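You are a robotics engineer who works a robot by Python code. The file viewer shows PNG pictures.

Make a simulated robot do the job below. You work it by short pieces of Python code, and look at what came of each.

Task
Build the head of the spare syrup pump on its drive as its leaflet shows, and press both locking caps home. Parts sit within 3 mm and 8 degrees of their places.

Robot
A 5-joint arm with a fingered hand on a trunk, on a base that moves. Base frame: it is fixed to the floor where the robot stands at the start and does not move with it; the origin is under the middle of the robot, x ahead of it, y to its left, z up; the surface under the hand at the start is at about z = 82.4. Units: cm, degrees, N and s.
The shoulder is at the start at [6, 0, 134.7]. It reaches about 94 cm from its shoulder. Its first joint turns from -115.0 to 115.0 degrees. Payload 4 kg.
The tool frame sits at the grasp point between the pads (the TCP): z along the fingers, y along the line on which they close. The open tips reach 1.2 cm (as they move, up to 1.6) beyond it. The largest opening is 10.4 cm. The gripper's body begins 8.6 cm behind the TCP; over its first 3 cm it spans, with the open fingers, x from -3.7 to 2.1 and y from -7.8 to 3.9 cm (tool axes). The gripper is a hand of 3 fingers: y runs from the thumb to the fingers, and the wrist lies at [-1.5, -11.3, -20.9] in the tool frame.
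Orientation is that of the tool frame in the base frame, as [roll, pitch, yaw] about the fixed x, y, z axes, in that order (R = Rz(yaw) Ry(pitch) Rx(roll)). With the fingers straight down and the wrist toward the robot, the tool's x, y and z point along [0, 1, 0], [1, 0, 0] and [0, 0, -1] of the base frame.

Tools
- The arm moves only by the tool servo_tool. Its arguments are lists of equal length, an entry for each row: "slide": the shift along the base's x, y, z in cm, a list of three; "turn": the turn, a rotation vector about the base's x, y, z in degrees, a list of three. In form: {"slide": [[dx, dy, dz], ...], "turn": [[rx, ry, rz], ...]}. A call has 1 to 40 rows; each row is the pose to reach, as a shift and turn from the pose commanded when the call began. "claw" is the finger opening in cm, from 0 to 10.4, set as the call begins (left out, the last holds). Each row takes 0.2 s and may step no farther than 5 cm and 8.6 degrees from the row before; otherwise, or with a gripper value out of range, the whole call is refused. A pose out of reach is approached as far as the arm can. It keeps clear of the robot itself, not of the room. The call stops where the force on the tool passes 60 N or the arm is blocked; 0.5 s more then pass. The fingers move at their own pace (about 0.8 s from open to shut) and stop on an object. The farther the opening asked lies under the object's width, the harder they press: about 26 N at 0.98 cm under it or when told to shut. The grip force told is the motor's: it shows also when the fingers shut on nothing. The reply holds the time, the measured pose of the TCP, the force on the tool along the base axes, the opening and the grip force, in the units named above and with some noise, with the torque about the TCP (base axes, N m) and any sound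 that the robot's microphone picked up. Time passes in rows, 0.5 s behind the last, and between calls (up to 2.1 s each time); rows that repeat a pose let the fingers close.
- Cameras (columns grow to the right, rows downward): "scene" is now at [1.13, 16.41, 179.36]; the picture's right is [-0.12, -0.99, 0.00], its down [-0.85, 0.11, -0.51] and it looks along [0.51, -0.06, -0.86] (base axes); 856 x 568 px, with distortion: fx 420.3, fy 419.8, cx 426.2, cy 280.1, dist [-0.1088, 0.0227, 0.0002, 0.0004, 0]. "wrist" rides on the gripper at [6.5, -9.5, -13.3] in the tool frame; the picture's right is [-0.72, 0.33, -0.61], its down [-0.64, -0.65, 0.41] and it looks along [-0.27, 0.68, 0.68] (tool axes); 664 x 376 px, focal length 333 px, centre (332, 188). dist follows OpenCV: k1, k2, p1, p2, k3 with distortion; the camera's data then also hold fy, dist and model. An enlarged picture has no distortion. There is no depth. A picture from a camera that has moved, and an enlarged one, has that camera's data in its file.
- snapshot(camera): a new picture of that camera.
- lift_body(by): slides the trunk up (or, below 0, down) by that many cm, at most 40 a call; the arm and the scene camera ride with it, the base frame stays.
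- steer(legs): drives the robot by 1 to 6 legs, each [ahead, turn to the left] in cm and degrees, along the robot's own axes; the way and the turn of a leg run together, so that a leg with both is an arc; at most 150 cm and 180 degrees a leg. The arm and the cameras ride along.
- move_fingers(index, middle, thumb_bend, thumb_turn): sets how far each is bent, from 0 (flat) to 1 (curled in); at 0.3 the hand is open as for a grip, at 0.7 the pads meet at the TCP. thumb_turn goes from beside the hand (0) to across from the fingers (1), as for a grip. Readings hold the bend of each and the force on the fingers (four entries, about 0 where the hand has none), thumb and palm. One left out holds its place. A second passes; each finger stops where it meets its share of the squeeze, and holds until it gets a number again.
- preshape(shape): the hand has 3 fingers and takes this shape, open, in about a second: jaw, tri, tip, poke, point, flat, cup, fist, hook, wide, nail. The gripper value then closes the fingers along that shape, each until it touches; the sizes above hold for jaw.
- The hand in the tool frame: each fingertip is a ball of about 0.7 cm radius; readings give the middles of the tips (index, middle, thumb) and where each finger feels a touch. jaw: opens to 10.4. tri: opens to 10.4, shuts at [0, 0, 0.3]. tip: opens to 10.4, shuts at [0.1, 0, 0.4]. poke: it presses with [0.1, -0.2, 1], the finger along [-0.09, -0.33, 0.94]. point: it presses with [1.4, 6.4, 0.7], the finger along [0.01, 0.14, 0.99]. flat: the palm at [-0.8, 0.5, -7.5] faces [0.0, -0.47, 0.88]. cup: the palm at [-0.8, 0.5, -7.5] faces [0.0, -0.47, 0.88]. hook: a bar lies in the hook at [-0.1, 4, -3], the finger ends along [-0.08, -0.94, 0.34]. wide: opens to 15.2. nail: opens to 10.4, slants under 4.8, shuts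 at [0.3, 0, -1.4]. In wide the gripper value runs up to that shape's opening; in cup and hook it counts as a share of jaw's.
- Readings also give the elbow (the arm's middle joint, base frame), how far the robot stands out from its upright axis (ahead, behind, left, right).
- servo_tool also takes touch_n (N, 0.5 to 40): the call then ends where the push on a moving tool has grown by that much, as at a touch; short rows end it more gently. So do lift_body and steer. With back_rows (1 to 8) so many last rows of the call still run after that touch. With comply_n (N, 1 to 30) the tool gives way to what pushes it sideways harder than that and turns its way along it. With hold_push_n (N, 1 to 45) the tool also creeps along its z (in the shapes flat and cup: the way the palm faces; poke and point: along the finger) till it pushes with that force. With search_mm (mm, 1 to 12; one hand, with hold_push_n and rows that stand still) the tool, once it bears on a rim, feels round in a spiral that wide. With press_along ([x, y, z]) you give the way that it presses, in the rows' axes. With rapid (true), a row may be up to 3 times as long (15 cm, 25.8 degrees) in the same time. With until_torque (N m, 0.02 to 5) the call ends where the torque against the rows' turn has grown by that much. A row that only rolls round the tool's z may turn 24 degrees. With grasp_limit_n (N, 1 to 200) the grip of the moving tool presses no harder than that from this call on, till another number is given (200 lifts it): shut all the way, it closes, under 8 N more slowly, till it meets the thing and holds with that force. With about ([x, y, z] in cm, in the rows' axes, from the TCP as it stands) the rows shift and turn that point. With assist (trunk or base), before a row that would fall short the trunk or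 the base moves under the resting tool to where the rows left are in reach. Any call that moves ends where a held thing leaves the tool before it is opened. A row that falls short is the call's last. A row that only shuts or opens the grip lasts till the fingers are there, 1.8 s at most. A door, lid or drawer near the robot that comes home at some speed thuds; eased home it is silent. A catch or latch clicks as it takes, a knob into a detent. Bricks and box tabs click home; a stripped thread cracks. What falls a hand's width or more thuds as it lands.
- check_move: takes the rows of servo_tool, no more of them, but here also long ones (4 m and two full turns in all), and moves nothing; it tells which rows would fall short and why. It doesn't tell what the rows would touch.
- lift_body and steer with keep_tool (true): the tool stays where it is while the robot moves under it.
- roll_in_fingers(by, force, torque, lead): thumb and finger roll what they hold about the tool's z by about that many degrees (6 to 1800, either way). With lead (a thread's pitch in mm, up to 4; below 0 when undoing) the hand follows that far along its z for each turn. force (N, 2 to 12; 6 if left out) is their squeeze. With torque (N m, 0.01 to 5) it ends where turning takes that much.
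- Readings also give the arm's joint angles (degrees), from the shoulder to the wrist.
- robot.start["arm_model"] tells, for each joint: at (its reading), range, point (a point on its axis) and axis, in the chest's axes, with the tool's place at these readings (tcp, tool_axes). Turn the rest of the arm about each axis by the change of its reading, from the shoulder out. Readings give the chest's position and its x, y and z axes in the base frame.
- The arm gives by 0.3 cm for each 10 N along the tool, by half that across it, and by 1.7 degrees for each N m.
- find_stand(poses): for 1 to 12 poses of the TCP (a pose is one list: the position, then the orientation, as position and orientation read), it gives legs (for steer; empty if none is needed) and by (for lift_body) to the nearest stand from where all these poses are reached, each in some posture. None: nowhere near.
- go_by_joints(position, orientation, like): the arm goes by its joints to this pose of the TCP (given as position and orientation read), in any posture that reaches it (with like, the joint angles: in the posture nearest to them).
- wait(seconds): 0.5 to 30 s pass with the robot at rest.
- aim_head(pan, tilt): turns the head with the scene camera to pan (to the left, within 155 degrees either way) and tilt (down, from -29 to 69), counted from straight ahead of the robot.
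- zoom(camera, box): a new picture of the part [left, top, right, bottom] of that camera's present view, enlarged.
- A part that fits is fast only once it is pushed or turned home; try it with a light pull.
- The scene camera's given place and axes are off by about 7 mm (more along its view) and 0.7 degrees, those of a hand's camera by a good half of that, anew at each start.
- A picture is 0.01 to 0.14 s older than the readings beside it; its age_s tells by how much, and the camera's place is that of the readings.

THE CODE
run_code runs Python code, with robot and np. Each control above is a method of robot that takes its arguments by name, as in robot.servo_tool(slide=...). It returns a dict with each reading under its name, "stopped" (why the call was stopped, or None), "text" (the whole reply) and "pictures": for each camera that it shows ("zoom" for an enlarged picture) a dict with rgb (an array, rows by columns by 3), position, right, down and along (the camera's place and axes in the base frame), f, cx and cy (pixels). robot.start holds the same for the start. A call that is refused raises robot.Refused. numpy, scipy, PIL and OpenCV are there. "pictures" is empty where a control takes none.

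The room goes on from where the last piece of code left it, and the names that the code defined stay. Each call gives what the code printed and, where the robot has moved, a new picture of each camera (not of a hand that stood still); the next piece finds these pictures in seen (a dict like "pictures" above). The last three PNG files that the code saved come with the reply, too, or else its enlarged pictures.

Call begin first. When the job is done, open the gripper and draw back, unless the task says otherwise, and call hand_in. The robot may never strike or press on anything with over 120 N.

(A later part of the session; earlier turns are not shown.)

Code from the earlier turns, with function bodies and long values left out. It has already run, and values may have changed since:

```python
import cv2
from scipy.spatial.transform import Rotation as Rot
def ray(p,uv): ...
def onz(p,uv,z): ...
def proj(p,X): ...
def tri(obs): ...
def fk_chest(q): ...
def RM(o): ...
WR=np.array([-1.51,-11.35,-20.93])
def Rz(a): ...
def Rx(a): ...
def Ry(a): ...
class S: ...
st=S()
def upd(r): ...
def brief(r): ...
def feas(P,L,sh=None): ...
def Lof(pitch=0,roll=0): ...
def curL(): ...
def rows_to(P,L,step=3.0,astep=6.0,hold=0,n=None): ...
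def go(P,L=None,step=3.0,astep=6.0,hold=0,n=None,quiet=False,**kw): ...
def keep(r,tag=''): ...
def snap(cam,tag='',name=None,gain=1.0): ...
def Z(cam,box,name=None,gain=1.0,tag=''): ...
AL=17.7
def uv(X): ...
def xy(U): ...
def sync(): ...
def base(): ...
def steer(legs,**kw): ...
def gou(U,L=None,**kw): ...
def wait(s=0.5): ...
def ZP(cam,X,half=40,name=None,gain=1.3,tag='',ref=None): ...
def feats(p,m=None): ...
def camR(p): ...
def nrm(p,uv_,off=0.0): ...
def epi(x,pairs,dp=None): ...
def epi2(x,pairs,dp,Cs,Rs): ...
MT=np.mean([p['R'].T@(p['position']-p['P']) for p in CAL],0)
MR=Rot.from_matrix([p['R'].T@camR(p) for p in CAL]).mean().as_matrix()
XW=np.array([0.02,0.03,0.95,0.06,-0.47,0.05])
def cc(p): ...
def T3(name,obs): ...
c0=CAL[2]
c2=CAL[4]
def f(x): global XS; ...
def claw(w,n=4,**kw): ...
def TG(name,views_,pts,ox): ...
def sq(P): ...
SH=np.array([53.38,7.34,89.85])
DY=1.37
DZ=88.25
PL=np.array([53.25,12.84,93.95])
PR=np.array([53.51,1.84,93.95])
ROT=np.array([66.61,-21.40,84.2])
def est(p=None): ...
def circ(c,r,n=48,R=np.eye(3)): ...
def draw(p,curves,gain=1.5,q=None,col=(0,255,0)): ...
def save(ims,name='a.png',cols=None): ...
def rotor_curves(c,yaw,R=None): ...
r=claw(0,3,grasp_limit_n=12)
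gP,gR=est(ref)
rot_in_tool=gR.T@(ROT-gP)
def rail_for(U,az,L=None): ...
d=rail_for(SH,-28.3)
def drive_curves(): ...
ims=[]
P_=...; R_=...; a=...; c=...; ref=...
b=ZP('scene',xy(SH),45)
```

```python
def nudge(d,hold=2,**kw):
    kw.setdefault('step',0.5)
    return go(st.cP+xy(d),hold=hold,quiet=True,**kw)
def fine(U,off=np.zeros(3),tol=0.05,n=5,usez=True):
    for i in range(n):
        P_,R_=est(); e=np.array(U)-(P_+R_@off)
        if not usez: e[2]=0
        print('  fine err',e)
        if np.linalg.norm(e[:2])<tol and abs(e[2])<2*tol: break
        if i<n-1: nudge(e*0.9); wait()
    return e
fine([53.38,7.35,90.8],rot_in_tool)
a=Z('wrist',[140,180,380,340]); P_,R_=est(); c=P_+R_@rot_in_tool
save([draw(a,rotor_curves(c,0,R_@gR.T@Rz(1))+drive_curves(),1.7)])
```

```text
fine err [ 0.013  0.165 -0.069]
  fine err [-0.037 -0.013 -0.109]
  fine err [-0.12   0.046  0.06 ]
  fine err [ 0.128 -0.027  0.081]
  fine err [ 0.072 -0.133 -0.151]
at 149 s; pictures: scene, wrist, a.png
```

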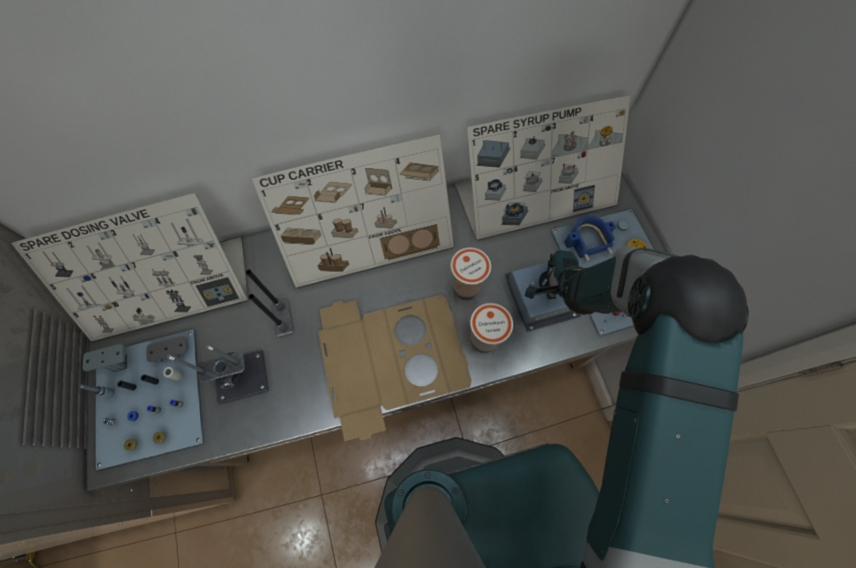

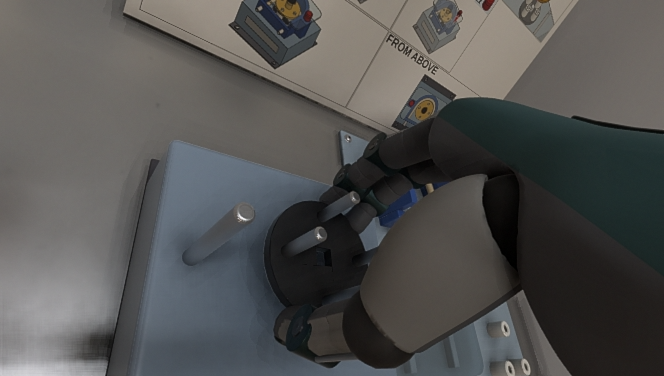

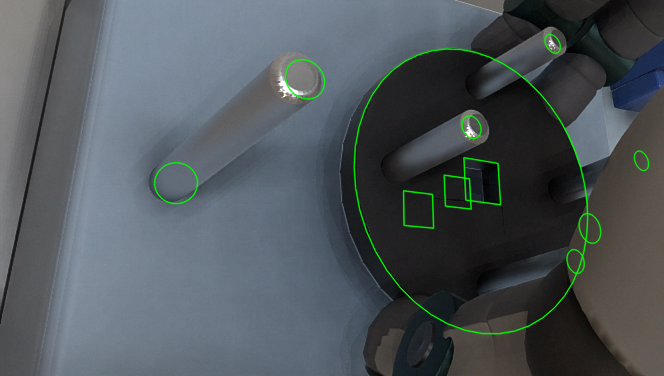

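```python
U=uv(st.cP); print(U)
r=gou([U[0]+0.03,U[1]-0.03,89.6],step=0.15,touch_n=3); print(r['text'])
wait(); P_,R_=est(); c=P_+R_@rot_in_tool; print(c)
a=Z('wrist',[140,180,380,340])
save([draw(a,rotor_curves(c,0,R_@gR.T@Rz(1))+drive_curves(),1.7)])
```

```text
[53.395  7.514 91.067]
uv [53.546  7.274 89.56 ] az -28.4 F [-0.46  -1.113 -0.2  ] w 5.15 g 11.8 stop None t 151.8
time: 151.8
position: [48.8, 23.21, 89.56]
orientation: [-180.0, 0.0, 79.2]
contact_force: [-0.1, -1.2, -0.2]
ft_torque: [0.01, 0.0, -0.04]
gripper_width: 5.15
grasp_force: 11.8
shape: tri
bend: [0.5, 0.51, 0.51, 1.0]
finger forces: [5.5, 6.4, 0.0, 0.1, 11.3, 0.0]
fingertips: [[0.97, 3.32, 0.32], [-0.88, 3.22, 0.4], [0.01, -3.56, 0.36]]
touch: [[0.72, 2.77, 0.4], [-0.61, 2.79, 0.39], [-0.06, -2.97, 0.22]]
joint angles: [-61.0, 69.7, 0.0, 91.9, 0.0, -18.5, 0.1]
elbow: [22.77, 26.79, 143.13]
joints allow a turn about the tool's z of: [0.0, 0.0]
trunk travel left (down, up): [-86.0, 13.0]
robot x, y, heading: [-11.58, 38.5, -71.9]
stands out: [38.1, 28.6, 58.3, 32.6]
chest position: [-11.6, 38.48, 134.66]
chest axes: [[0.3128, -0.9498, -0.0001], [0.9498, 0.3128, -0.0003], [0.0003, 0.0, 1.0]]
head pan, tilt: [75.0, 66.1]
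[53.492  7.32  89.464]
at 152 s; pictures: scene, wrist, a.png
```

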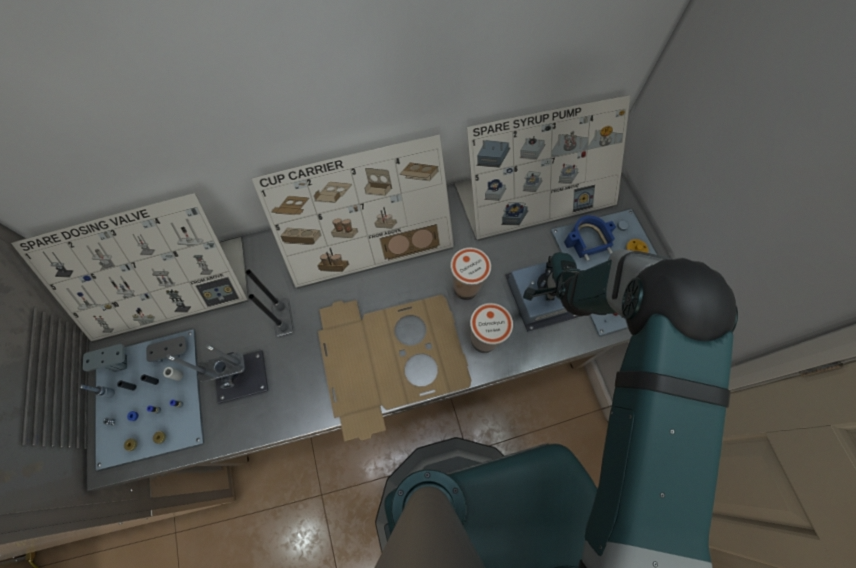

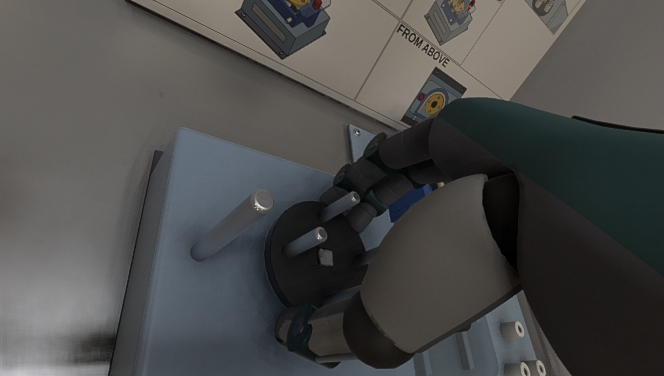

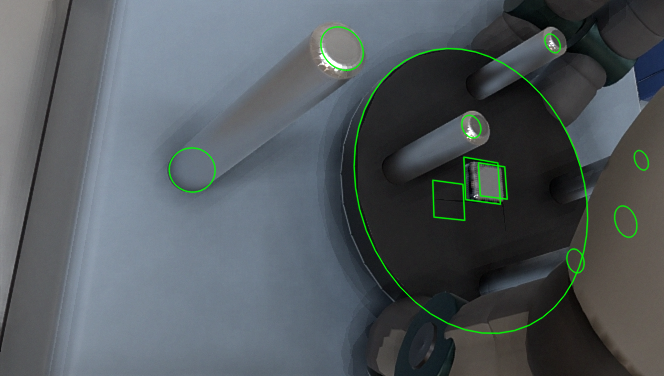

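```python
U=uv(st.cP)
r=gou([U[0]-0.03,U[1],88.9],step=0.1,touch_n=2.5); print(est()[0],r['finger forces'])
if r['stopped']: nudge([0,0,0.15])
r=claw(7.0,4); brief(r)
U=uv(st.cP)
gou([U[0],U[1],96.5],step=1.0)
gou([52,2.0,99],hold=2); wait()
ref=snap('wrist')
a=ZP('wrist',xy([53.4,7.3,90]),110,ref=ref)
RT=np.array([53.38,7.34,88.95])
save([draw(a,rotor_curves(RT,DY)+drive_curves(),1.7),draw(a,[],1.7)])
RV=[a]
```

```text
uv [53.403  7.352 89.12 ] az -28.4 F [ 1.33  -0.109  1.7  ] w 5.15 g 11.9 stop stopped in row 8: the force on the tool changed by as much as was asked; the commanded pose now lies on the row's line, as far along as the tool got t 154.5
[53.502  7.295 89.167] [7.0, 6.9, 0.1, 0.0, 11.8, 0.1]
t 156.8 P [48.57, 23.15, 89.38] O [-180.0, 0.1, 79.2] F [-0.2, -0.5, 0.3] T [0.0, 0.01, 0.02] w 7.07 g 0.0 stop None
uv [53.409  7.371 96.53 ] az -28.4 F [-0.484  0.784  1.2  ] w 7.07 g 0.0 stop None t 158.8
uv [51.973  2.245 99.22 ] az -33.4 F [ 0.191 -0.061  0.4  ] w 7.07 g 0.0 stop None t 159.8
at 160 s; pictures: scene, wrist, a.png
```

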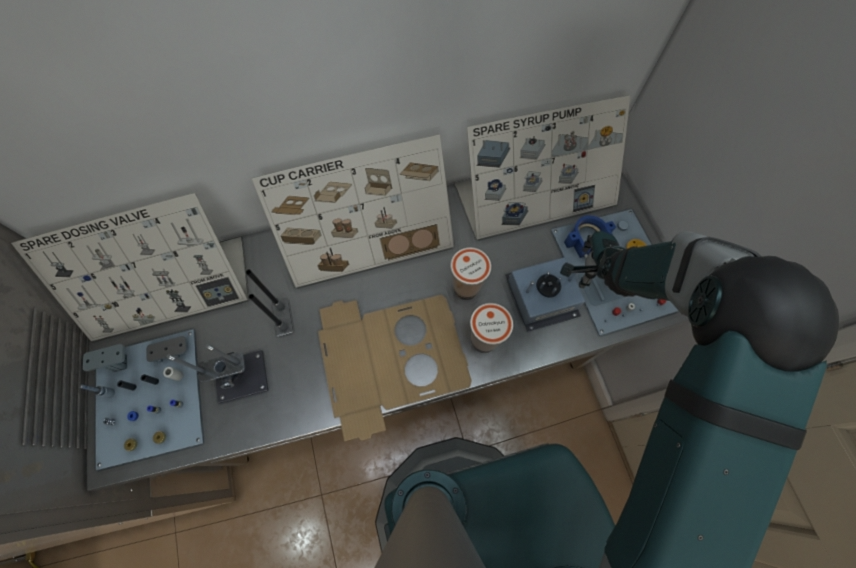

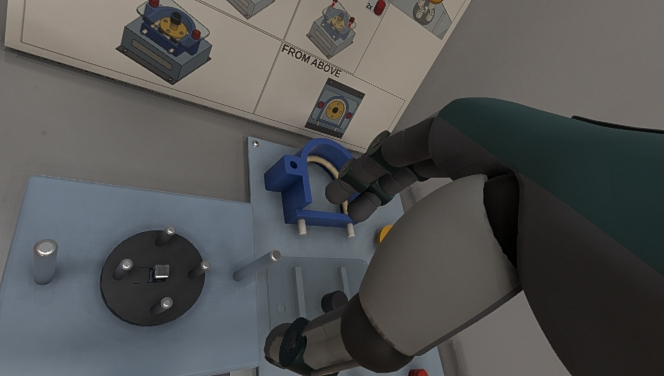

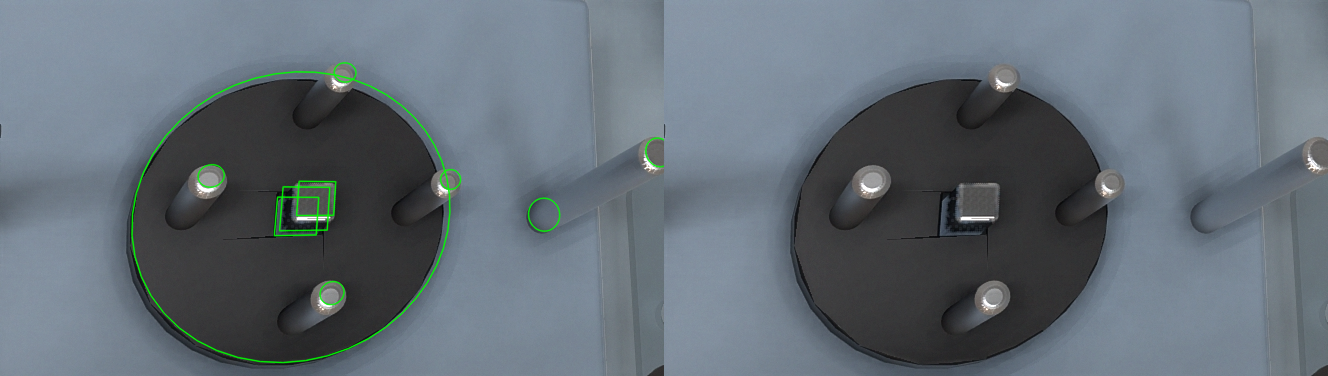

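```python
for U,pi,ro in [([46,5.5,99],5,0),([52,7,102],-12,-8)]:
    gou(U,Lof(pi,ro),hold=2); wait()
    RV.append(ZP('wrist',xy([53.4,7.3,90]),100))
gou([50,0,101],Lof(0,0))
steer([[21.6,0]])
ims=[];RLV=[];RLV2=[]
for U,pi,ro in [([43,-21.5,95],0,0),([47,-22,94],-10,0),([38,-18,95],10,10)]:
    gou(U,Lof(pi,ro),hold=2); wait(); ref=snap('wrist')
    RLV.append(ZP('wrist',xy([47.5,-21.5,84]),125,ref=ref)); RLV2.append(ZP('wrist',xy([44,-10.6,84]),110,ref=ref))
save([draw(p,[],1.5) for t in zip(RV,RLV,RLV2) for p in t],cols=3)
```

```text
uv [46.111  5.585 99.05 ] az -33.8 F [ 0.385 -0.438  0.4  ] w 7.07 g 0.1 stop None t 161.5
uv [ 51.82    6.996 102.13 ] az -29.0 F [ 0.484 -0.784 -0.4  ] w 7.07 g 0.0 stop None t 163.4
uv [ 50.022   0.012 100.97 ] az -36.2 F [-0.073  0.758  0.   ] w 7.07 g 0.1 stop None t 165.0
t 167.0 P [54.74, -5.12, 100.78] O [-179.7, -0.1, 71.9] F [0.3, 0.1, -0.1] T [0.04, 0.02, -0.01] w 7.07 g 0.1 stop None
base uv [  0.941  18.342 134.63 ] head -89.09 TCP uv [ 50.592 -21.52  100.78 ] az -35.83 [-4.77, 18.2, -71.2] [46.4, 28.6, 54.8, 32.6]
uv [ 43.027 -21.216  95.08 ] az -40.6 F [0.152 0.476 0.   ] w 7.07 g 0.0 stop None t 168.3
uv [ 47.225 -21.579  93.99 ] az -38.0 F [-0.351  0.217  0.3  ] w 7.07 g 0.0 stop None t 169.9
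uv [ 37.95  -17.717  95.35 ] az -42.0 F [ 1.174 -0.27   0.1  ] w 7.07 g 0.0 stop None t 171.9
at 172 s; pictures: scene, wrist, a.png
```

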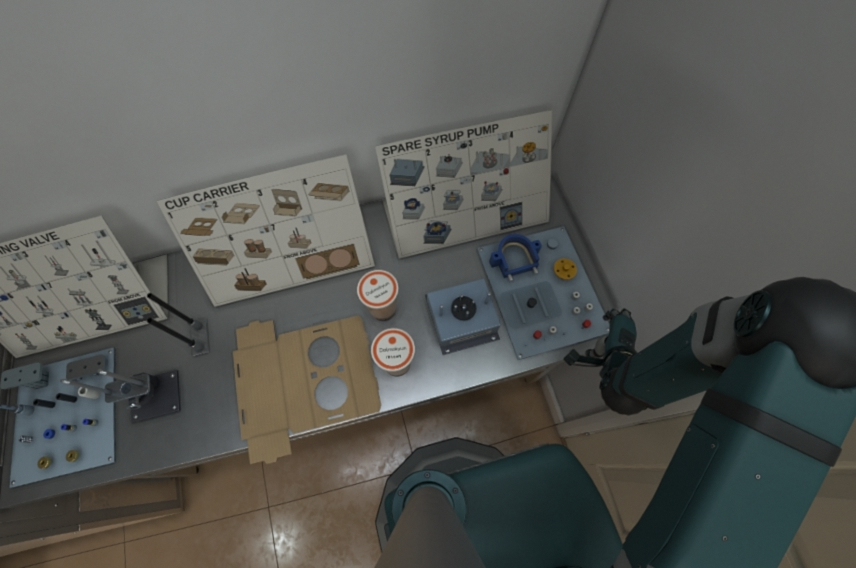

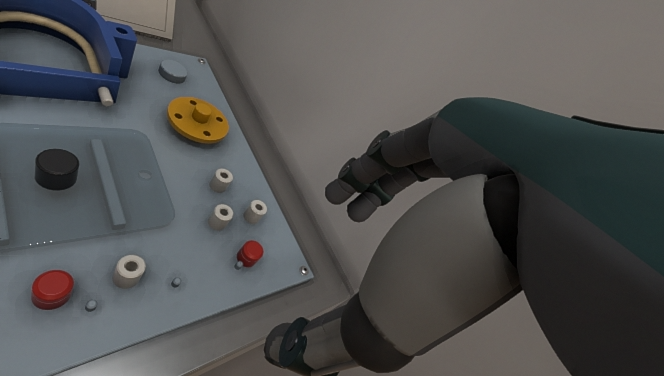

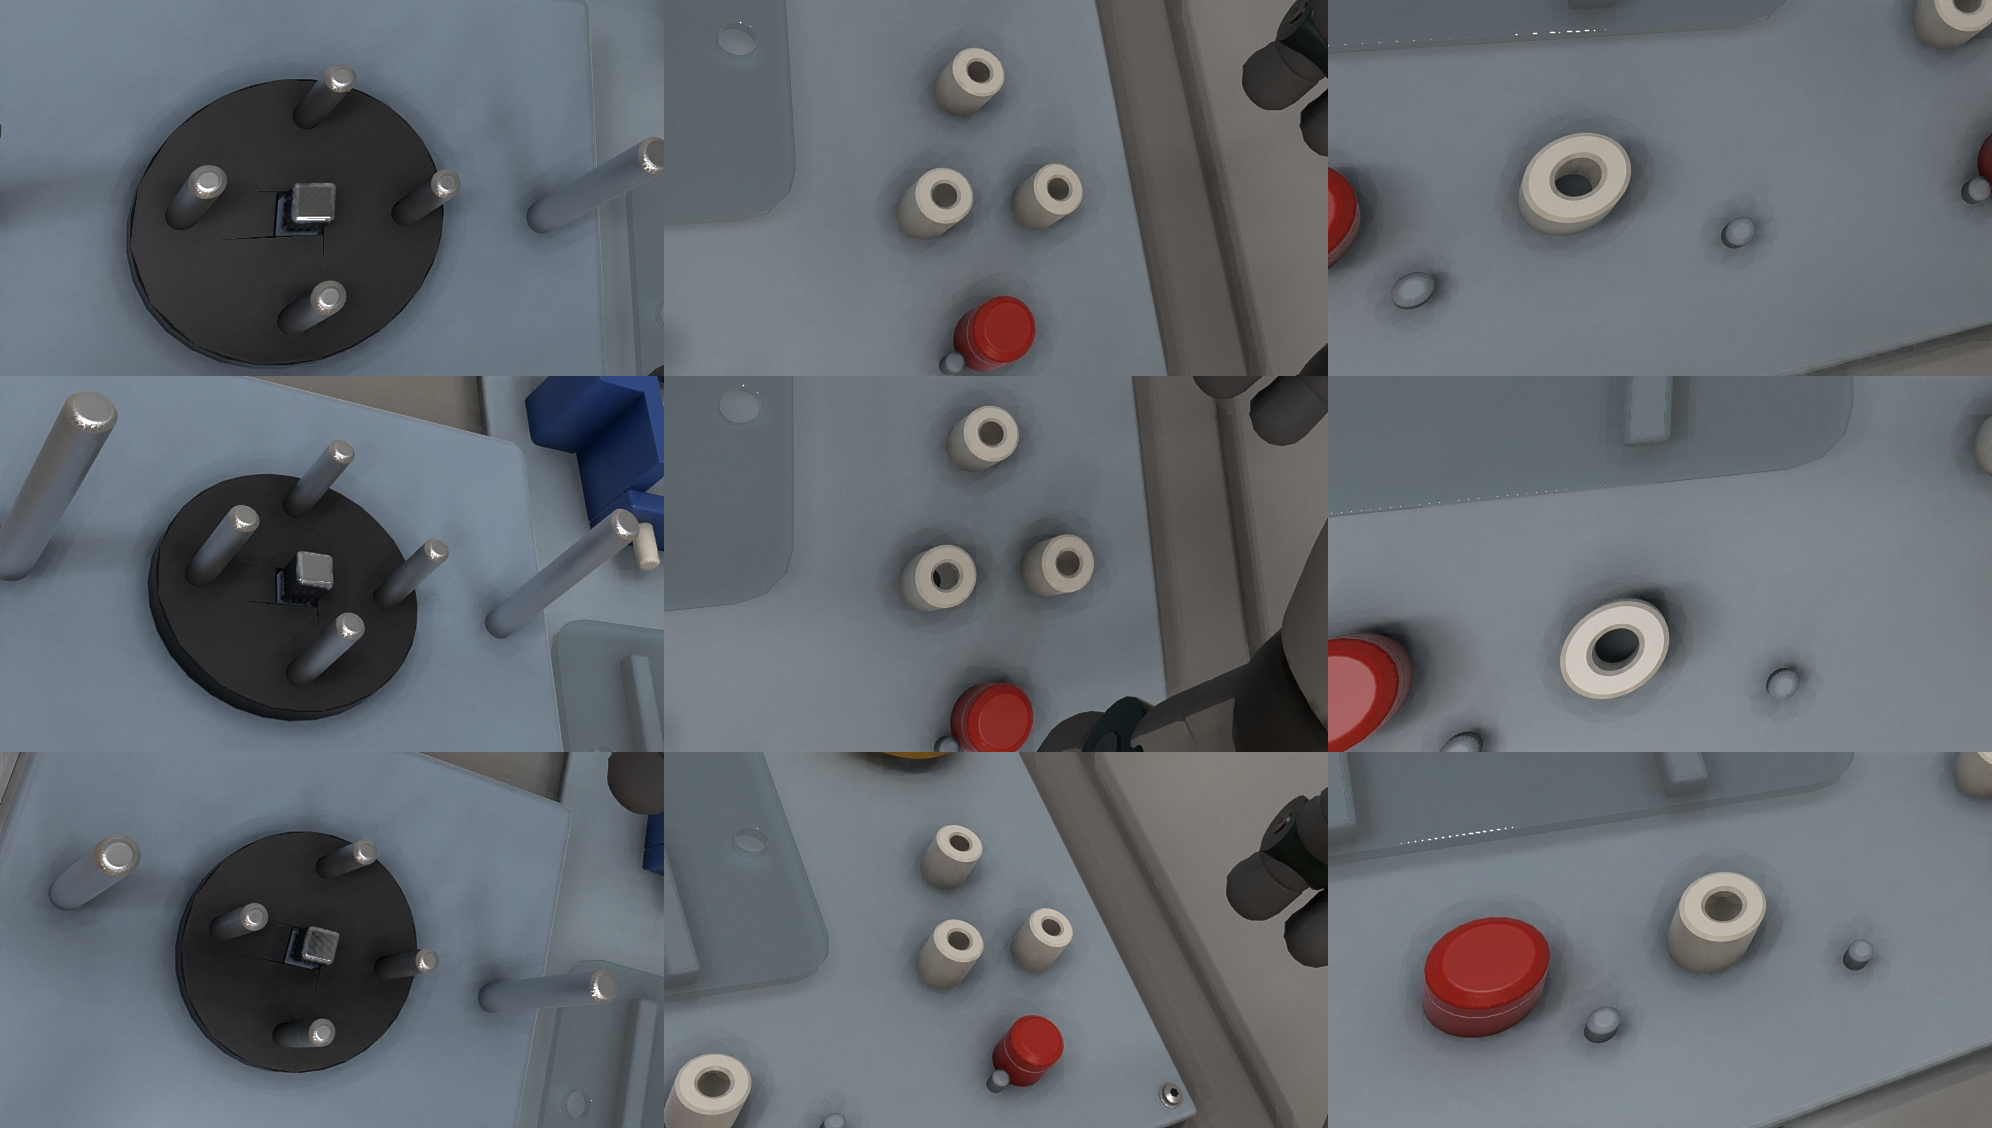

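```python
PIN={}
PIN['L']=TG('pinL',RV,[(208,180),(243,517),(254,916)],0)
PIN['B']=TG('pinB',RV,[(340,77),(341,451),(365,851)],0)
PIN['R']=TG('pinR',RV,[(447,183),(436,549),(427,961)],0)
PIN['F']=TG('pinF',RV,[(329,296),(350,625),(322,1032)],0)
print(sq(np.array(list(PIN.values()))))
TG('shaft',RV,[(314,201),(315,568),(321,945)],0)
TG('postR',RV,[(654,154),(625,521),(605,985)],0)
T3('postL',[(RV[1],(92,410-376)),(RV[2],(119,855-752))])
TG('hole FR',RV,[(323,234),(319,606),(320,967)],0);TG('hole FL',RV,[(275,237),(275,603),(284,962)],0)
RO={}
RO[2]=TG('r2',RLV,[(979,71),(991,433),(959,843)],664)
RO[3]=TG('r3',RLV,[(944,194),(946,575),(959,940)],664)
RO[4]=TG('r4',RLV,[(1058,188),(1068,563),(1050,926)],664)
RO[1]=TG('r1',RLV2,[(1577,176),(1615,649),(1723,904)],1328)
CB=TG('capB',RLV,[(1004,327),(999,716),(1037,1040)],664)
TG('pegB',RLV,[(954,361),(947,745),(1000,1078)],664)
CA=T3('capA',[(RLV2[2],(1487-1328,958-752)),(RLV2[1],(1325-1328,700-376)),(c0,(121,344)),(c2,(190,314))])
TG('peg',RLV2,[(1413,290),(1466,748),(1603,1021)],1328);TG('peg',RLV2,[(1741,231),(1782,684),(1860,951)],1328)
q=cc(RLV2[1]); print('roller R',np.linalg.norm(onz(q,[(1669-1328,636-376),(1561-1328,660-376),(1630-1328,600-376)],RO[1][2])-RO[1],axis=1),'bore',np.linalg.norm(onz(q,[(1638-1328,642-376),(1592-1328,656-376)],RO[1][2])-RO[1],axis=1))
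q=cc(RLV[0]); print('cap R',np.linalg.norm(onz(q,[(1035-664,327),(971-664,330),(1005-664,296)],CB[2])-CB,axis=1))
q=cc(RV[0]); print('pin R',np.linalg.norm(onz(q,[(227,182),(189,182)],PIN['L'][2]-.1)-PIN['L'],axis=1))
save([draw(RLV[2],[circ(RO[k]-[0,0,h],0.75) for k in (2,3,4) for h in (0,1.8)]+[circ(CB-[0,0,h],0.9) for h in (0,1.6)]),draw(RLV2[2],[circ(RO[1]-[0,0,h],0.75) for h in (0,1.8)]+[circ(CA-[0,0,h],0.9) for h in (0,1.6)])])
```

```text
pinL [53.348  9.481 91.279] [0.06 0.04 0.02]
pinB [55.515  7.431 91.229] [0.06 0.03 0.03]
pinR [53.432  5.294 91.33 ] [0.07 0.05 0.01]
pinF [51.295  7.322 91.313] [0.06 0.04 0.02]
(array([53.397,  7.382, 91.288]), np.float64(2.103), np.float64(1.32))
shaft [53.406  7.356 89.656] [0.05 0.03 0.02]
postR [53.534  1.919 93.897] [0.06 0.05 0.05]
postL [53.324 12.838 93.788] [0. 0.]
hole FR [52.996  6.906 88.701] [0.09 0.02 0.08]
hole FL [52.926  7.82  88.652] [0.08 0.05 0.04]
r2 [ 51.236 -21.408  84.367] [0.03 0.02 0.03]
r3 [ 47.417 -20.024  84.383] [0.05 0.02 0.05]
r4 [ 47.504 -23.447  84.433] [0.05 0.03 0.02]
r1 [ 44.226 -12.508  84.495] [0.05 0.03 0.03]
capB [ 43.713 -21.476  83.998] [0.05 0.05 0.07]
pegB [ 43.132 -20.386  83.03 ] [0.05 0.05 0.06]
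capA [44.121 -8.661 84.218] [0.09 0.05 0.16 0.1 ]
peg [ 42.87  -10.395  82.992] [0.08 0.05 0.03]
peg [ 42.97  -15.359  83.129] [0.04 0.04 0.03]
roller R [0.819 0.767 0.843] bore [0.352 0.327]
cap R [0.87  0.969 0.811]
pin R [0.369 0.265]
at 172 s; pictures: a.png
```

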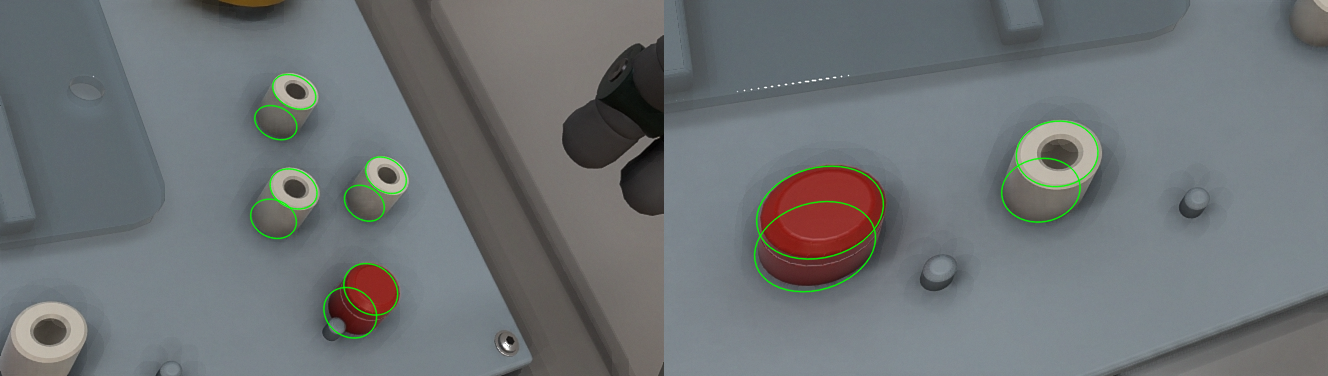

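```python
PIN={'L':np.array([53.34,9.46,91.3]),'B':np.array([55.49,7.41,91.3]),'R':np.array([53.44,5.26,91.3]),'F':np.array([51.29,7.31,91.3])}
for k in RO: RO[k][2]=84.42
def roller_curves(c,R=np.eye(3),h=1.8): return [circ(c,0.8,R=R),circ(c,0.33,R=R),circ(c-R[:,2]*h,0.8,R=R)]
def tcp_for(U,off):
    """TCP (uv) that puts tool point off at U"""
    P=np.array(U,float)
    for i in range(3):
        R,_=feas(xy(P),st.L); P=np.array(U)-Rz(-AL)@R@np.array(off)
    return P
BOX=[260,205,385,305]
gou([44,-14,92],Lof(0,0),claw=2.4)
T=tcp_for(RO[1],[0,0.15,-0.1])
gou(T+[0,0,3],step=1.5,hold=2); wait()
P_,R_=est(); print(P_-T-[0,0,3])
a=Z('wrist',[200,190,400,330]); 
gou(T,step=0.6,hold=2,touch_n=3); wait(); P_,R_=est(); print(P_-T,st.r['fingertips'])
b=Z('wrist',BOX)
save([draw(a,roller_curves(RO[1]),1.7),draw(b,roller_curves(RO[1]),1.7)])
```

```text
uv [ 43.973 -13.677  92.01 ] az -33.2 F [ 0.866 -0.906  0.1  ] w 2.6 g 0.9 stop None t 173.7
uv [ 43.952 -12.263  87.47 ] az -31.8 F [-0.892  0.495  0.6  ] w 2.26 g 0.1 stop None t 175.1
[-0.078  0.142  0.154]
uv [ 44.201 -12.469  84.39 ] az -31.9 F [-0.065  0.126 -0.6  ] w 2.26 g 0.0 stop None t 177.4
[ 0.162 -0.022  0.154] [[0.94, 1.88, 0.49], [-0.85, 1.86, 0.35], [0.01, -2.02, 0.31]]
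at 178 s; pictures: scene, wrist, a.png
```

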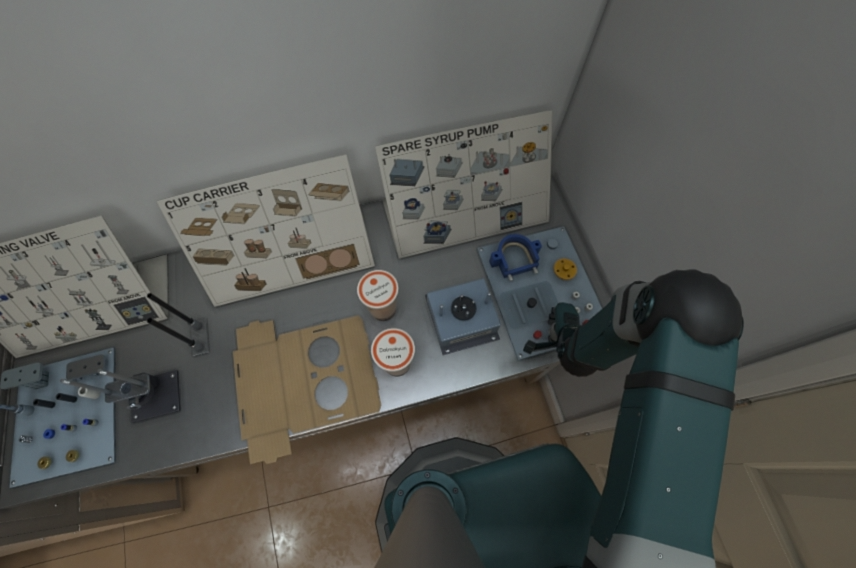

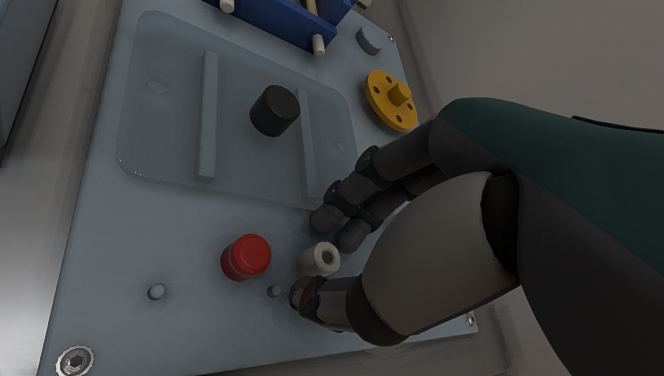

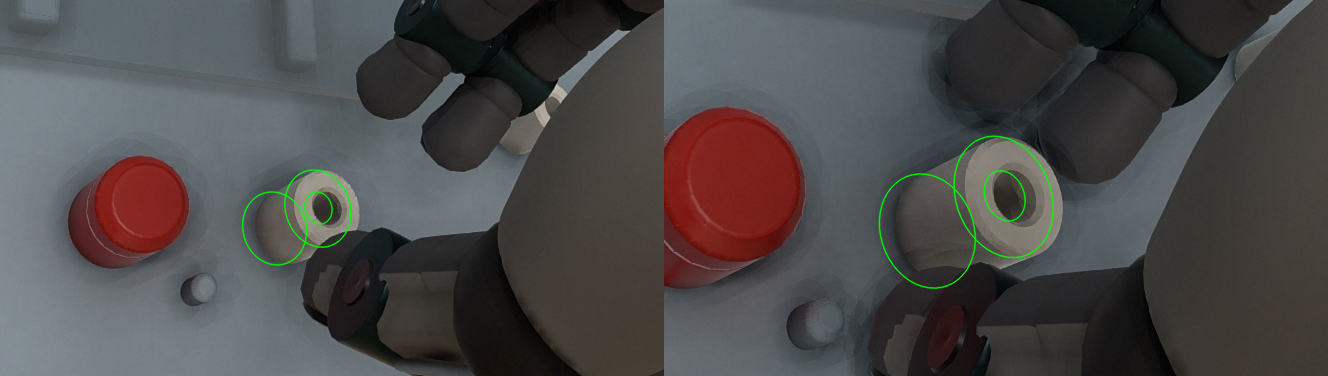

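```python
nudge([-0.08,-0.05,-0.1]); wait()
b0=Z('wrist',BOX)
r=claw(0,3,grasp_limit_n=7); brief(r); print(r['fingertips'],r['finger forces'],r.get('touch')); wait()
b1=Z('wrist',BOX); print(est()[0])
nudge([0,0,3],step=0.6); wait(); print(st.r['fingertips'],st.r['finger forces'])
b2=Z('wrist',BOX)
def tool_cam(p):
    """camera of picture p in the tool frame"""
    q=dict(p); R=MR@Rot.from_rotvec(np.radians(XW[3:])).as_matrix()
    q.update(position=MT+MR@XW[:3],right=R[:,0],down=R[:,1],along=R[:,2],cx=p['cx']-.5,cy=p['cy']-.5); return q
FLIP=np.diag([1,-1,-1.])
cv=roller_curves(np.array([0,0.15,-0.15]),FLIP,1.6)
save([draw(b,cv,1.7,q=tool_cam(b)) for b in (b0,b1,b2)])
```

```text
t 180.4 P [45.77, 1.61, 84.39] O [179.9, 0.0, 75.8] F [-0.2, 0.4, 1.1] T [-0.01, -0.05, 0.03] w 0.97 g 6.9 stop None
[[0.82, 0.9, 0.41], [-0.9, 1.27, 0.39], [0.05, -1.08, 0.19]] [3.0, 3.7, 0.0, 0.0, 6.1, 0.0] [[0.53, 0.59, 0.36], [-0.57, 0.91, 0.34], [0.03, -0.6, 0.25]]
[ 44.113 -12.355  84.411]
[[0.82, 0.9, 0.41], [-0.82, 1.23, 0.37], [-0.03, -1.11, 0.25]] [3.1, 3.7, 0.0, 0.1, 6.0, 0.1]
at 183 s; pictures: scene, wrist, a.png
```

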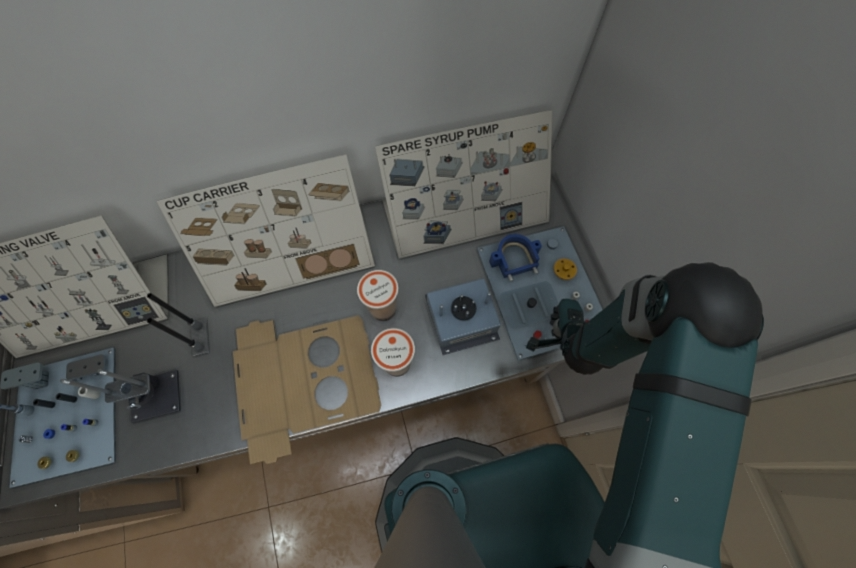

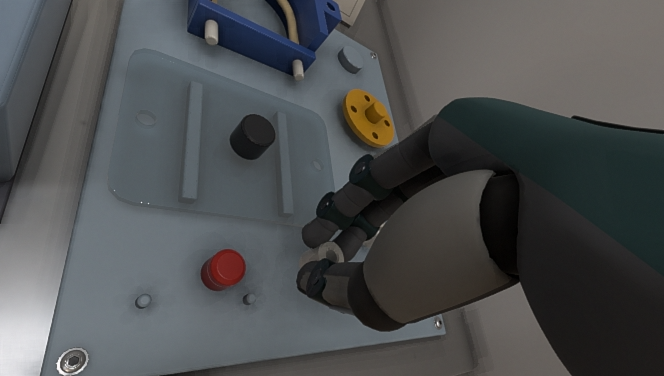

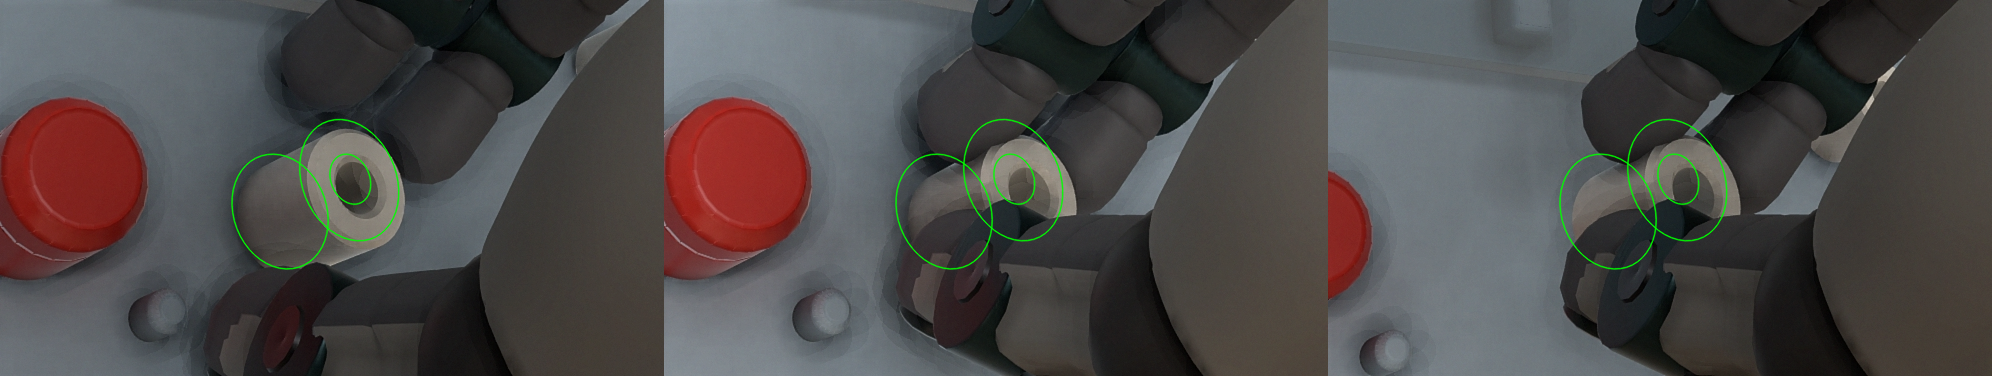

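```python
RT=np.array([53.39,7.36,88.72])
def scene_curves():
    return [circ(p,0.22) for p in PIN.values()]+[circ([p[0],p[1],RT[2]],0.3) for p in PIN.values()]+[circ(RT,2.97),circ(PL,0.3),circ([PL[0],PL[1],DZ],0.4)]
def fingers_centre(ft):
    ft=np.array(ft); A=2*(ft[:2,:2]-ft[2,:2]); b=(ft[:2,:2]**2).sum(1)-(ft[2,:2]**2).sum(); c=np.linalg.solve(A,b); return c,np.linalg.norm(ft[2,:2]-c)
print(fingers_centre(st.r['fingertips']))
off=np.array([-0.19,0.12,-0.15])
def hover(U,off,dz,box=[225,195,395,315],curves=None,held=None):
    T=tcp_for(np.array(U)+[0,0,dz],off)
    gou(T,step=1.0,hold=2,touch_n=3); wait()
    return look(U,off,box,curves,held)
def look(U,off,box=[225,195,395,315],curves=None,held=None):
    P_,R_=est(); c=P_+R_@off; print('held - target',c-U)
    a=Z('wrist',box)
    im=draw(a,curves or scene_curves(),1.7)
    a2=dict(a);a2['rgb']=im
    hc=held(c,R_@FLIP) if held else roller_curves(c,R_@FLIP,1.6)
    return a,draw(a2,hc,1.0,q=cc(a),col=(255,0,255))
U=uv(st.cP); gou([U[0],U[1],98.5])
gou(tcp_for(PIN['F'],off)+[0,0,7.2])
a,im=hover(PIN['F'],off,2.3)
save([im,draw(a,[],1.7)])
```

```text
(array([-0.186,  0.141]), np.float64(1.260381886090539))
uv [ 44.085 -12.505  98.84 ] az -31.9 F [-0.186 -0.255 -0.2  ] w 0.81 g 7.0 stop None t 184.5
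uv [51.272  7.549 98.28 ] az -7.5 F [ 0.876  0.77  -0.8  ] w 0.8 g 7.2 stop None t 186.5
uv [51.226  7.7   93.59 ] az -7.3 F [ 0.164 -0.472  0.   ] w 0.73 g 6.9 stop None t 189.0
held - target [-0.04   0.193  2.415]
at 190 s; pictures: scene, wrist, a.png
```

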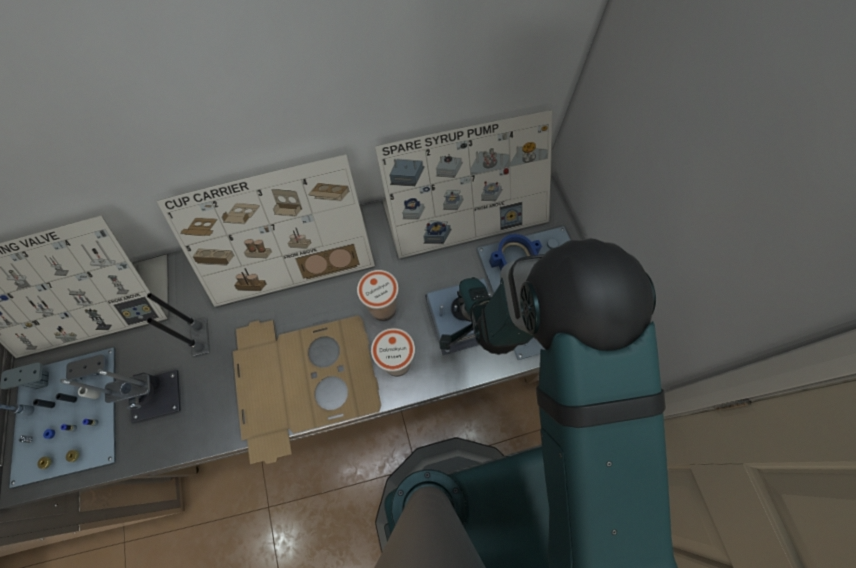

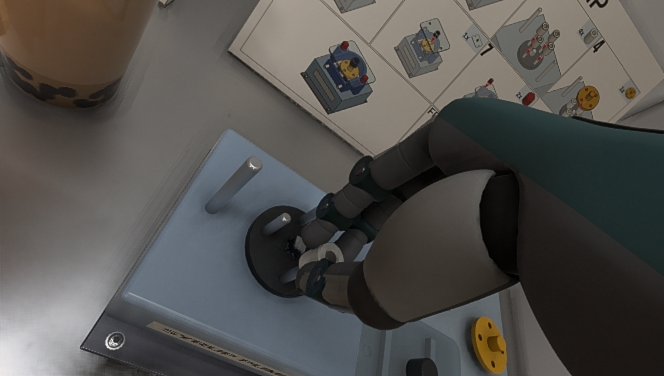

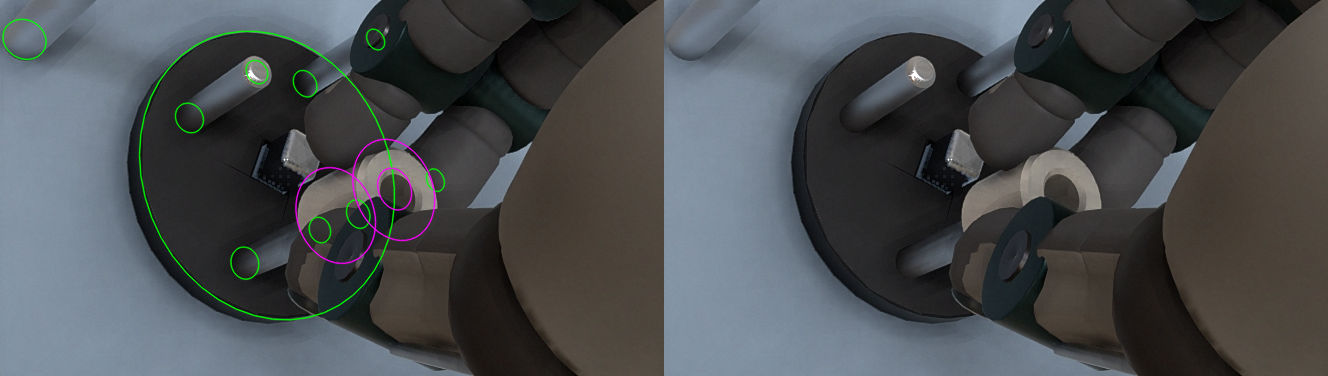

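```python
r=wait(); print(r['gripper_width'],r['fingertips'],r['finger forces'],r.get('touch'),fingers_centre(r['fingertips']))
b3=Z('wrist',BOX)
cv=roller_curves(off,FLIP,1.6)
def big(im,box,k=3): 
    x0,y0,x1,y1=box; return cv2.resize(im[y0:y1,x0:x1],None,fx=k,fy=k,interpolation=cv2.INTER_CUBIC)
save([big(draw(b,[],2.0),(220,100,440,280)) for b in (b0,b2,b3)])
```

```text
0.67 [[0.84, 0.8, 0.36], [-0.95, 1.2, 0.41], [-0.02, -1.2, 0.29]] [2.1, 4.3, 0.0, 0.0, 5.9, 0.1] [[0.56, 0.47, 0.38], [-0.61, 0.77, 0.41], [-0.06, -0.57, 0.26]] (array([-0.259,  0.088]), np.float64(1.3095918483471076))
at 190 s; pictures: scene, wrist, a.png
```

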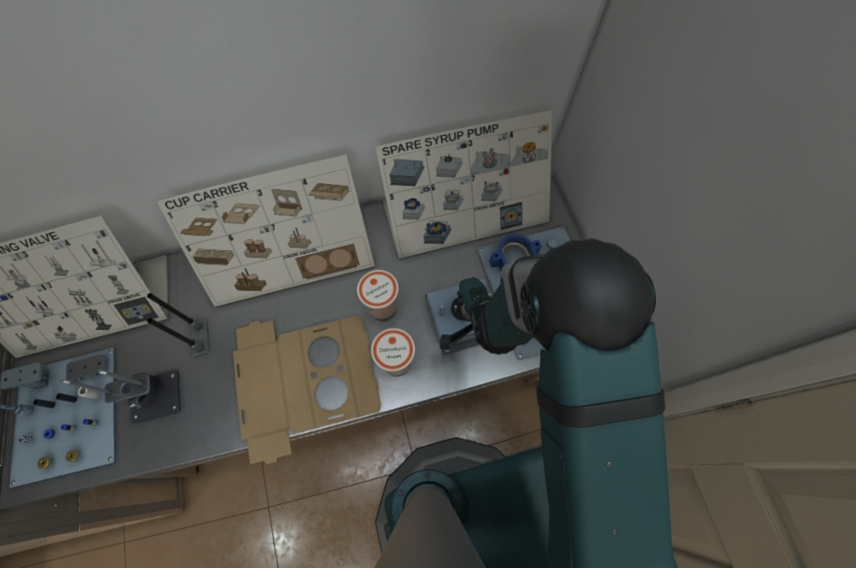

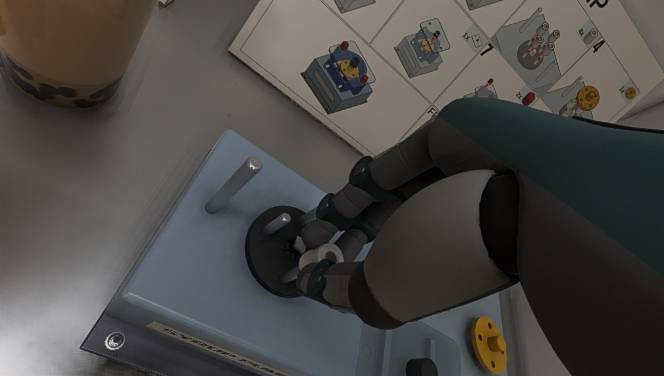

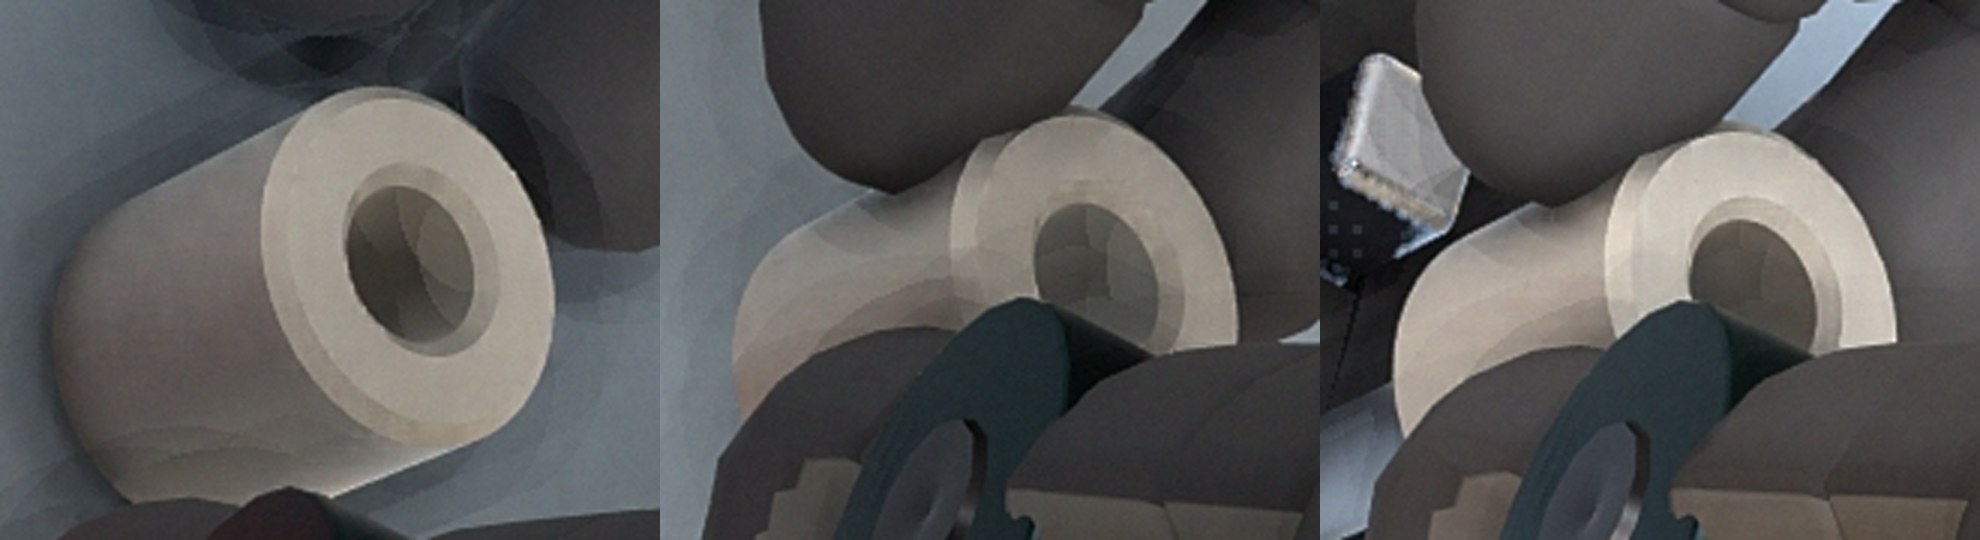

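```python
off=np.array([-0.22,0.04,-0.15])
nudge([0.11,-0.15,-0.5]); 
P_,R_=est(); print(P_+R_@off-PIN['F'])
r=nudge([0,0,-1.9],step=0.15,hold=0,touch_n=2.0); brief(r); wait()
a,im=look(PIN['F'],off)
print(st.r['fingertips'],st.r['finger forces'],st.r['mean force'])
save([im,draw(a,[],1.7)])
```

```text
[0.195 0.095 1.942]
t 194.0 P [46.53, 22.78, 91.22] O [180.0, -0.2, 100.0] F [0.1, 0.1, 0.9] T [0.04, 0.02, -0.02] w 0.72 g 7.2 stop None
held - target [-0.023 -0.05   0.106]
[[0.84, 0.8, 0.36], [-0.95, 1.2, 0.41], [-0.02, -1.2, 0.29]] [2.6, 4.5, 0.0, 0.0, 6.2, 0.0] [0.21, 0.25, 0.06]
at 195 s; pictures: scene, wrist, a.png
```

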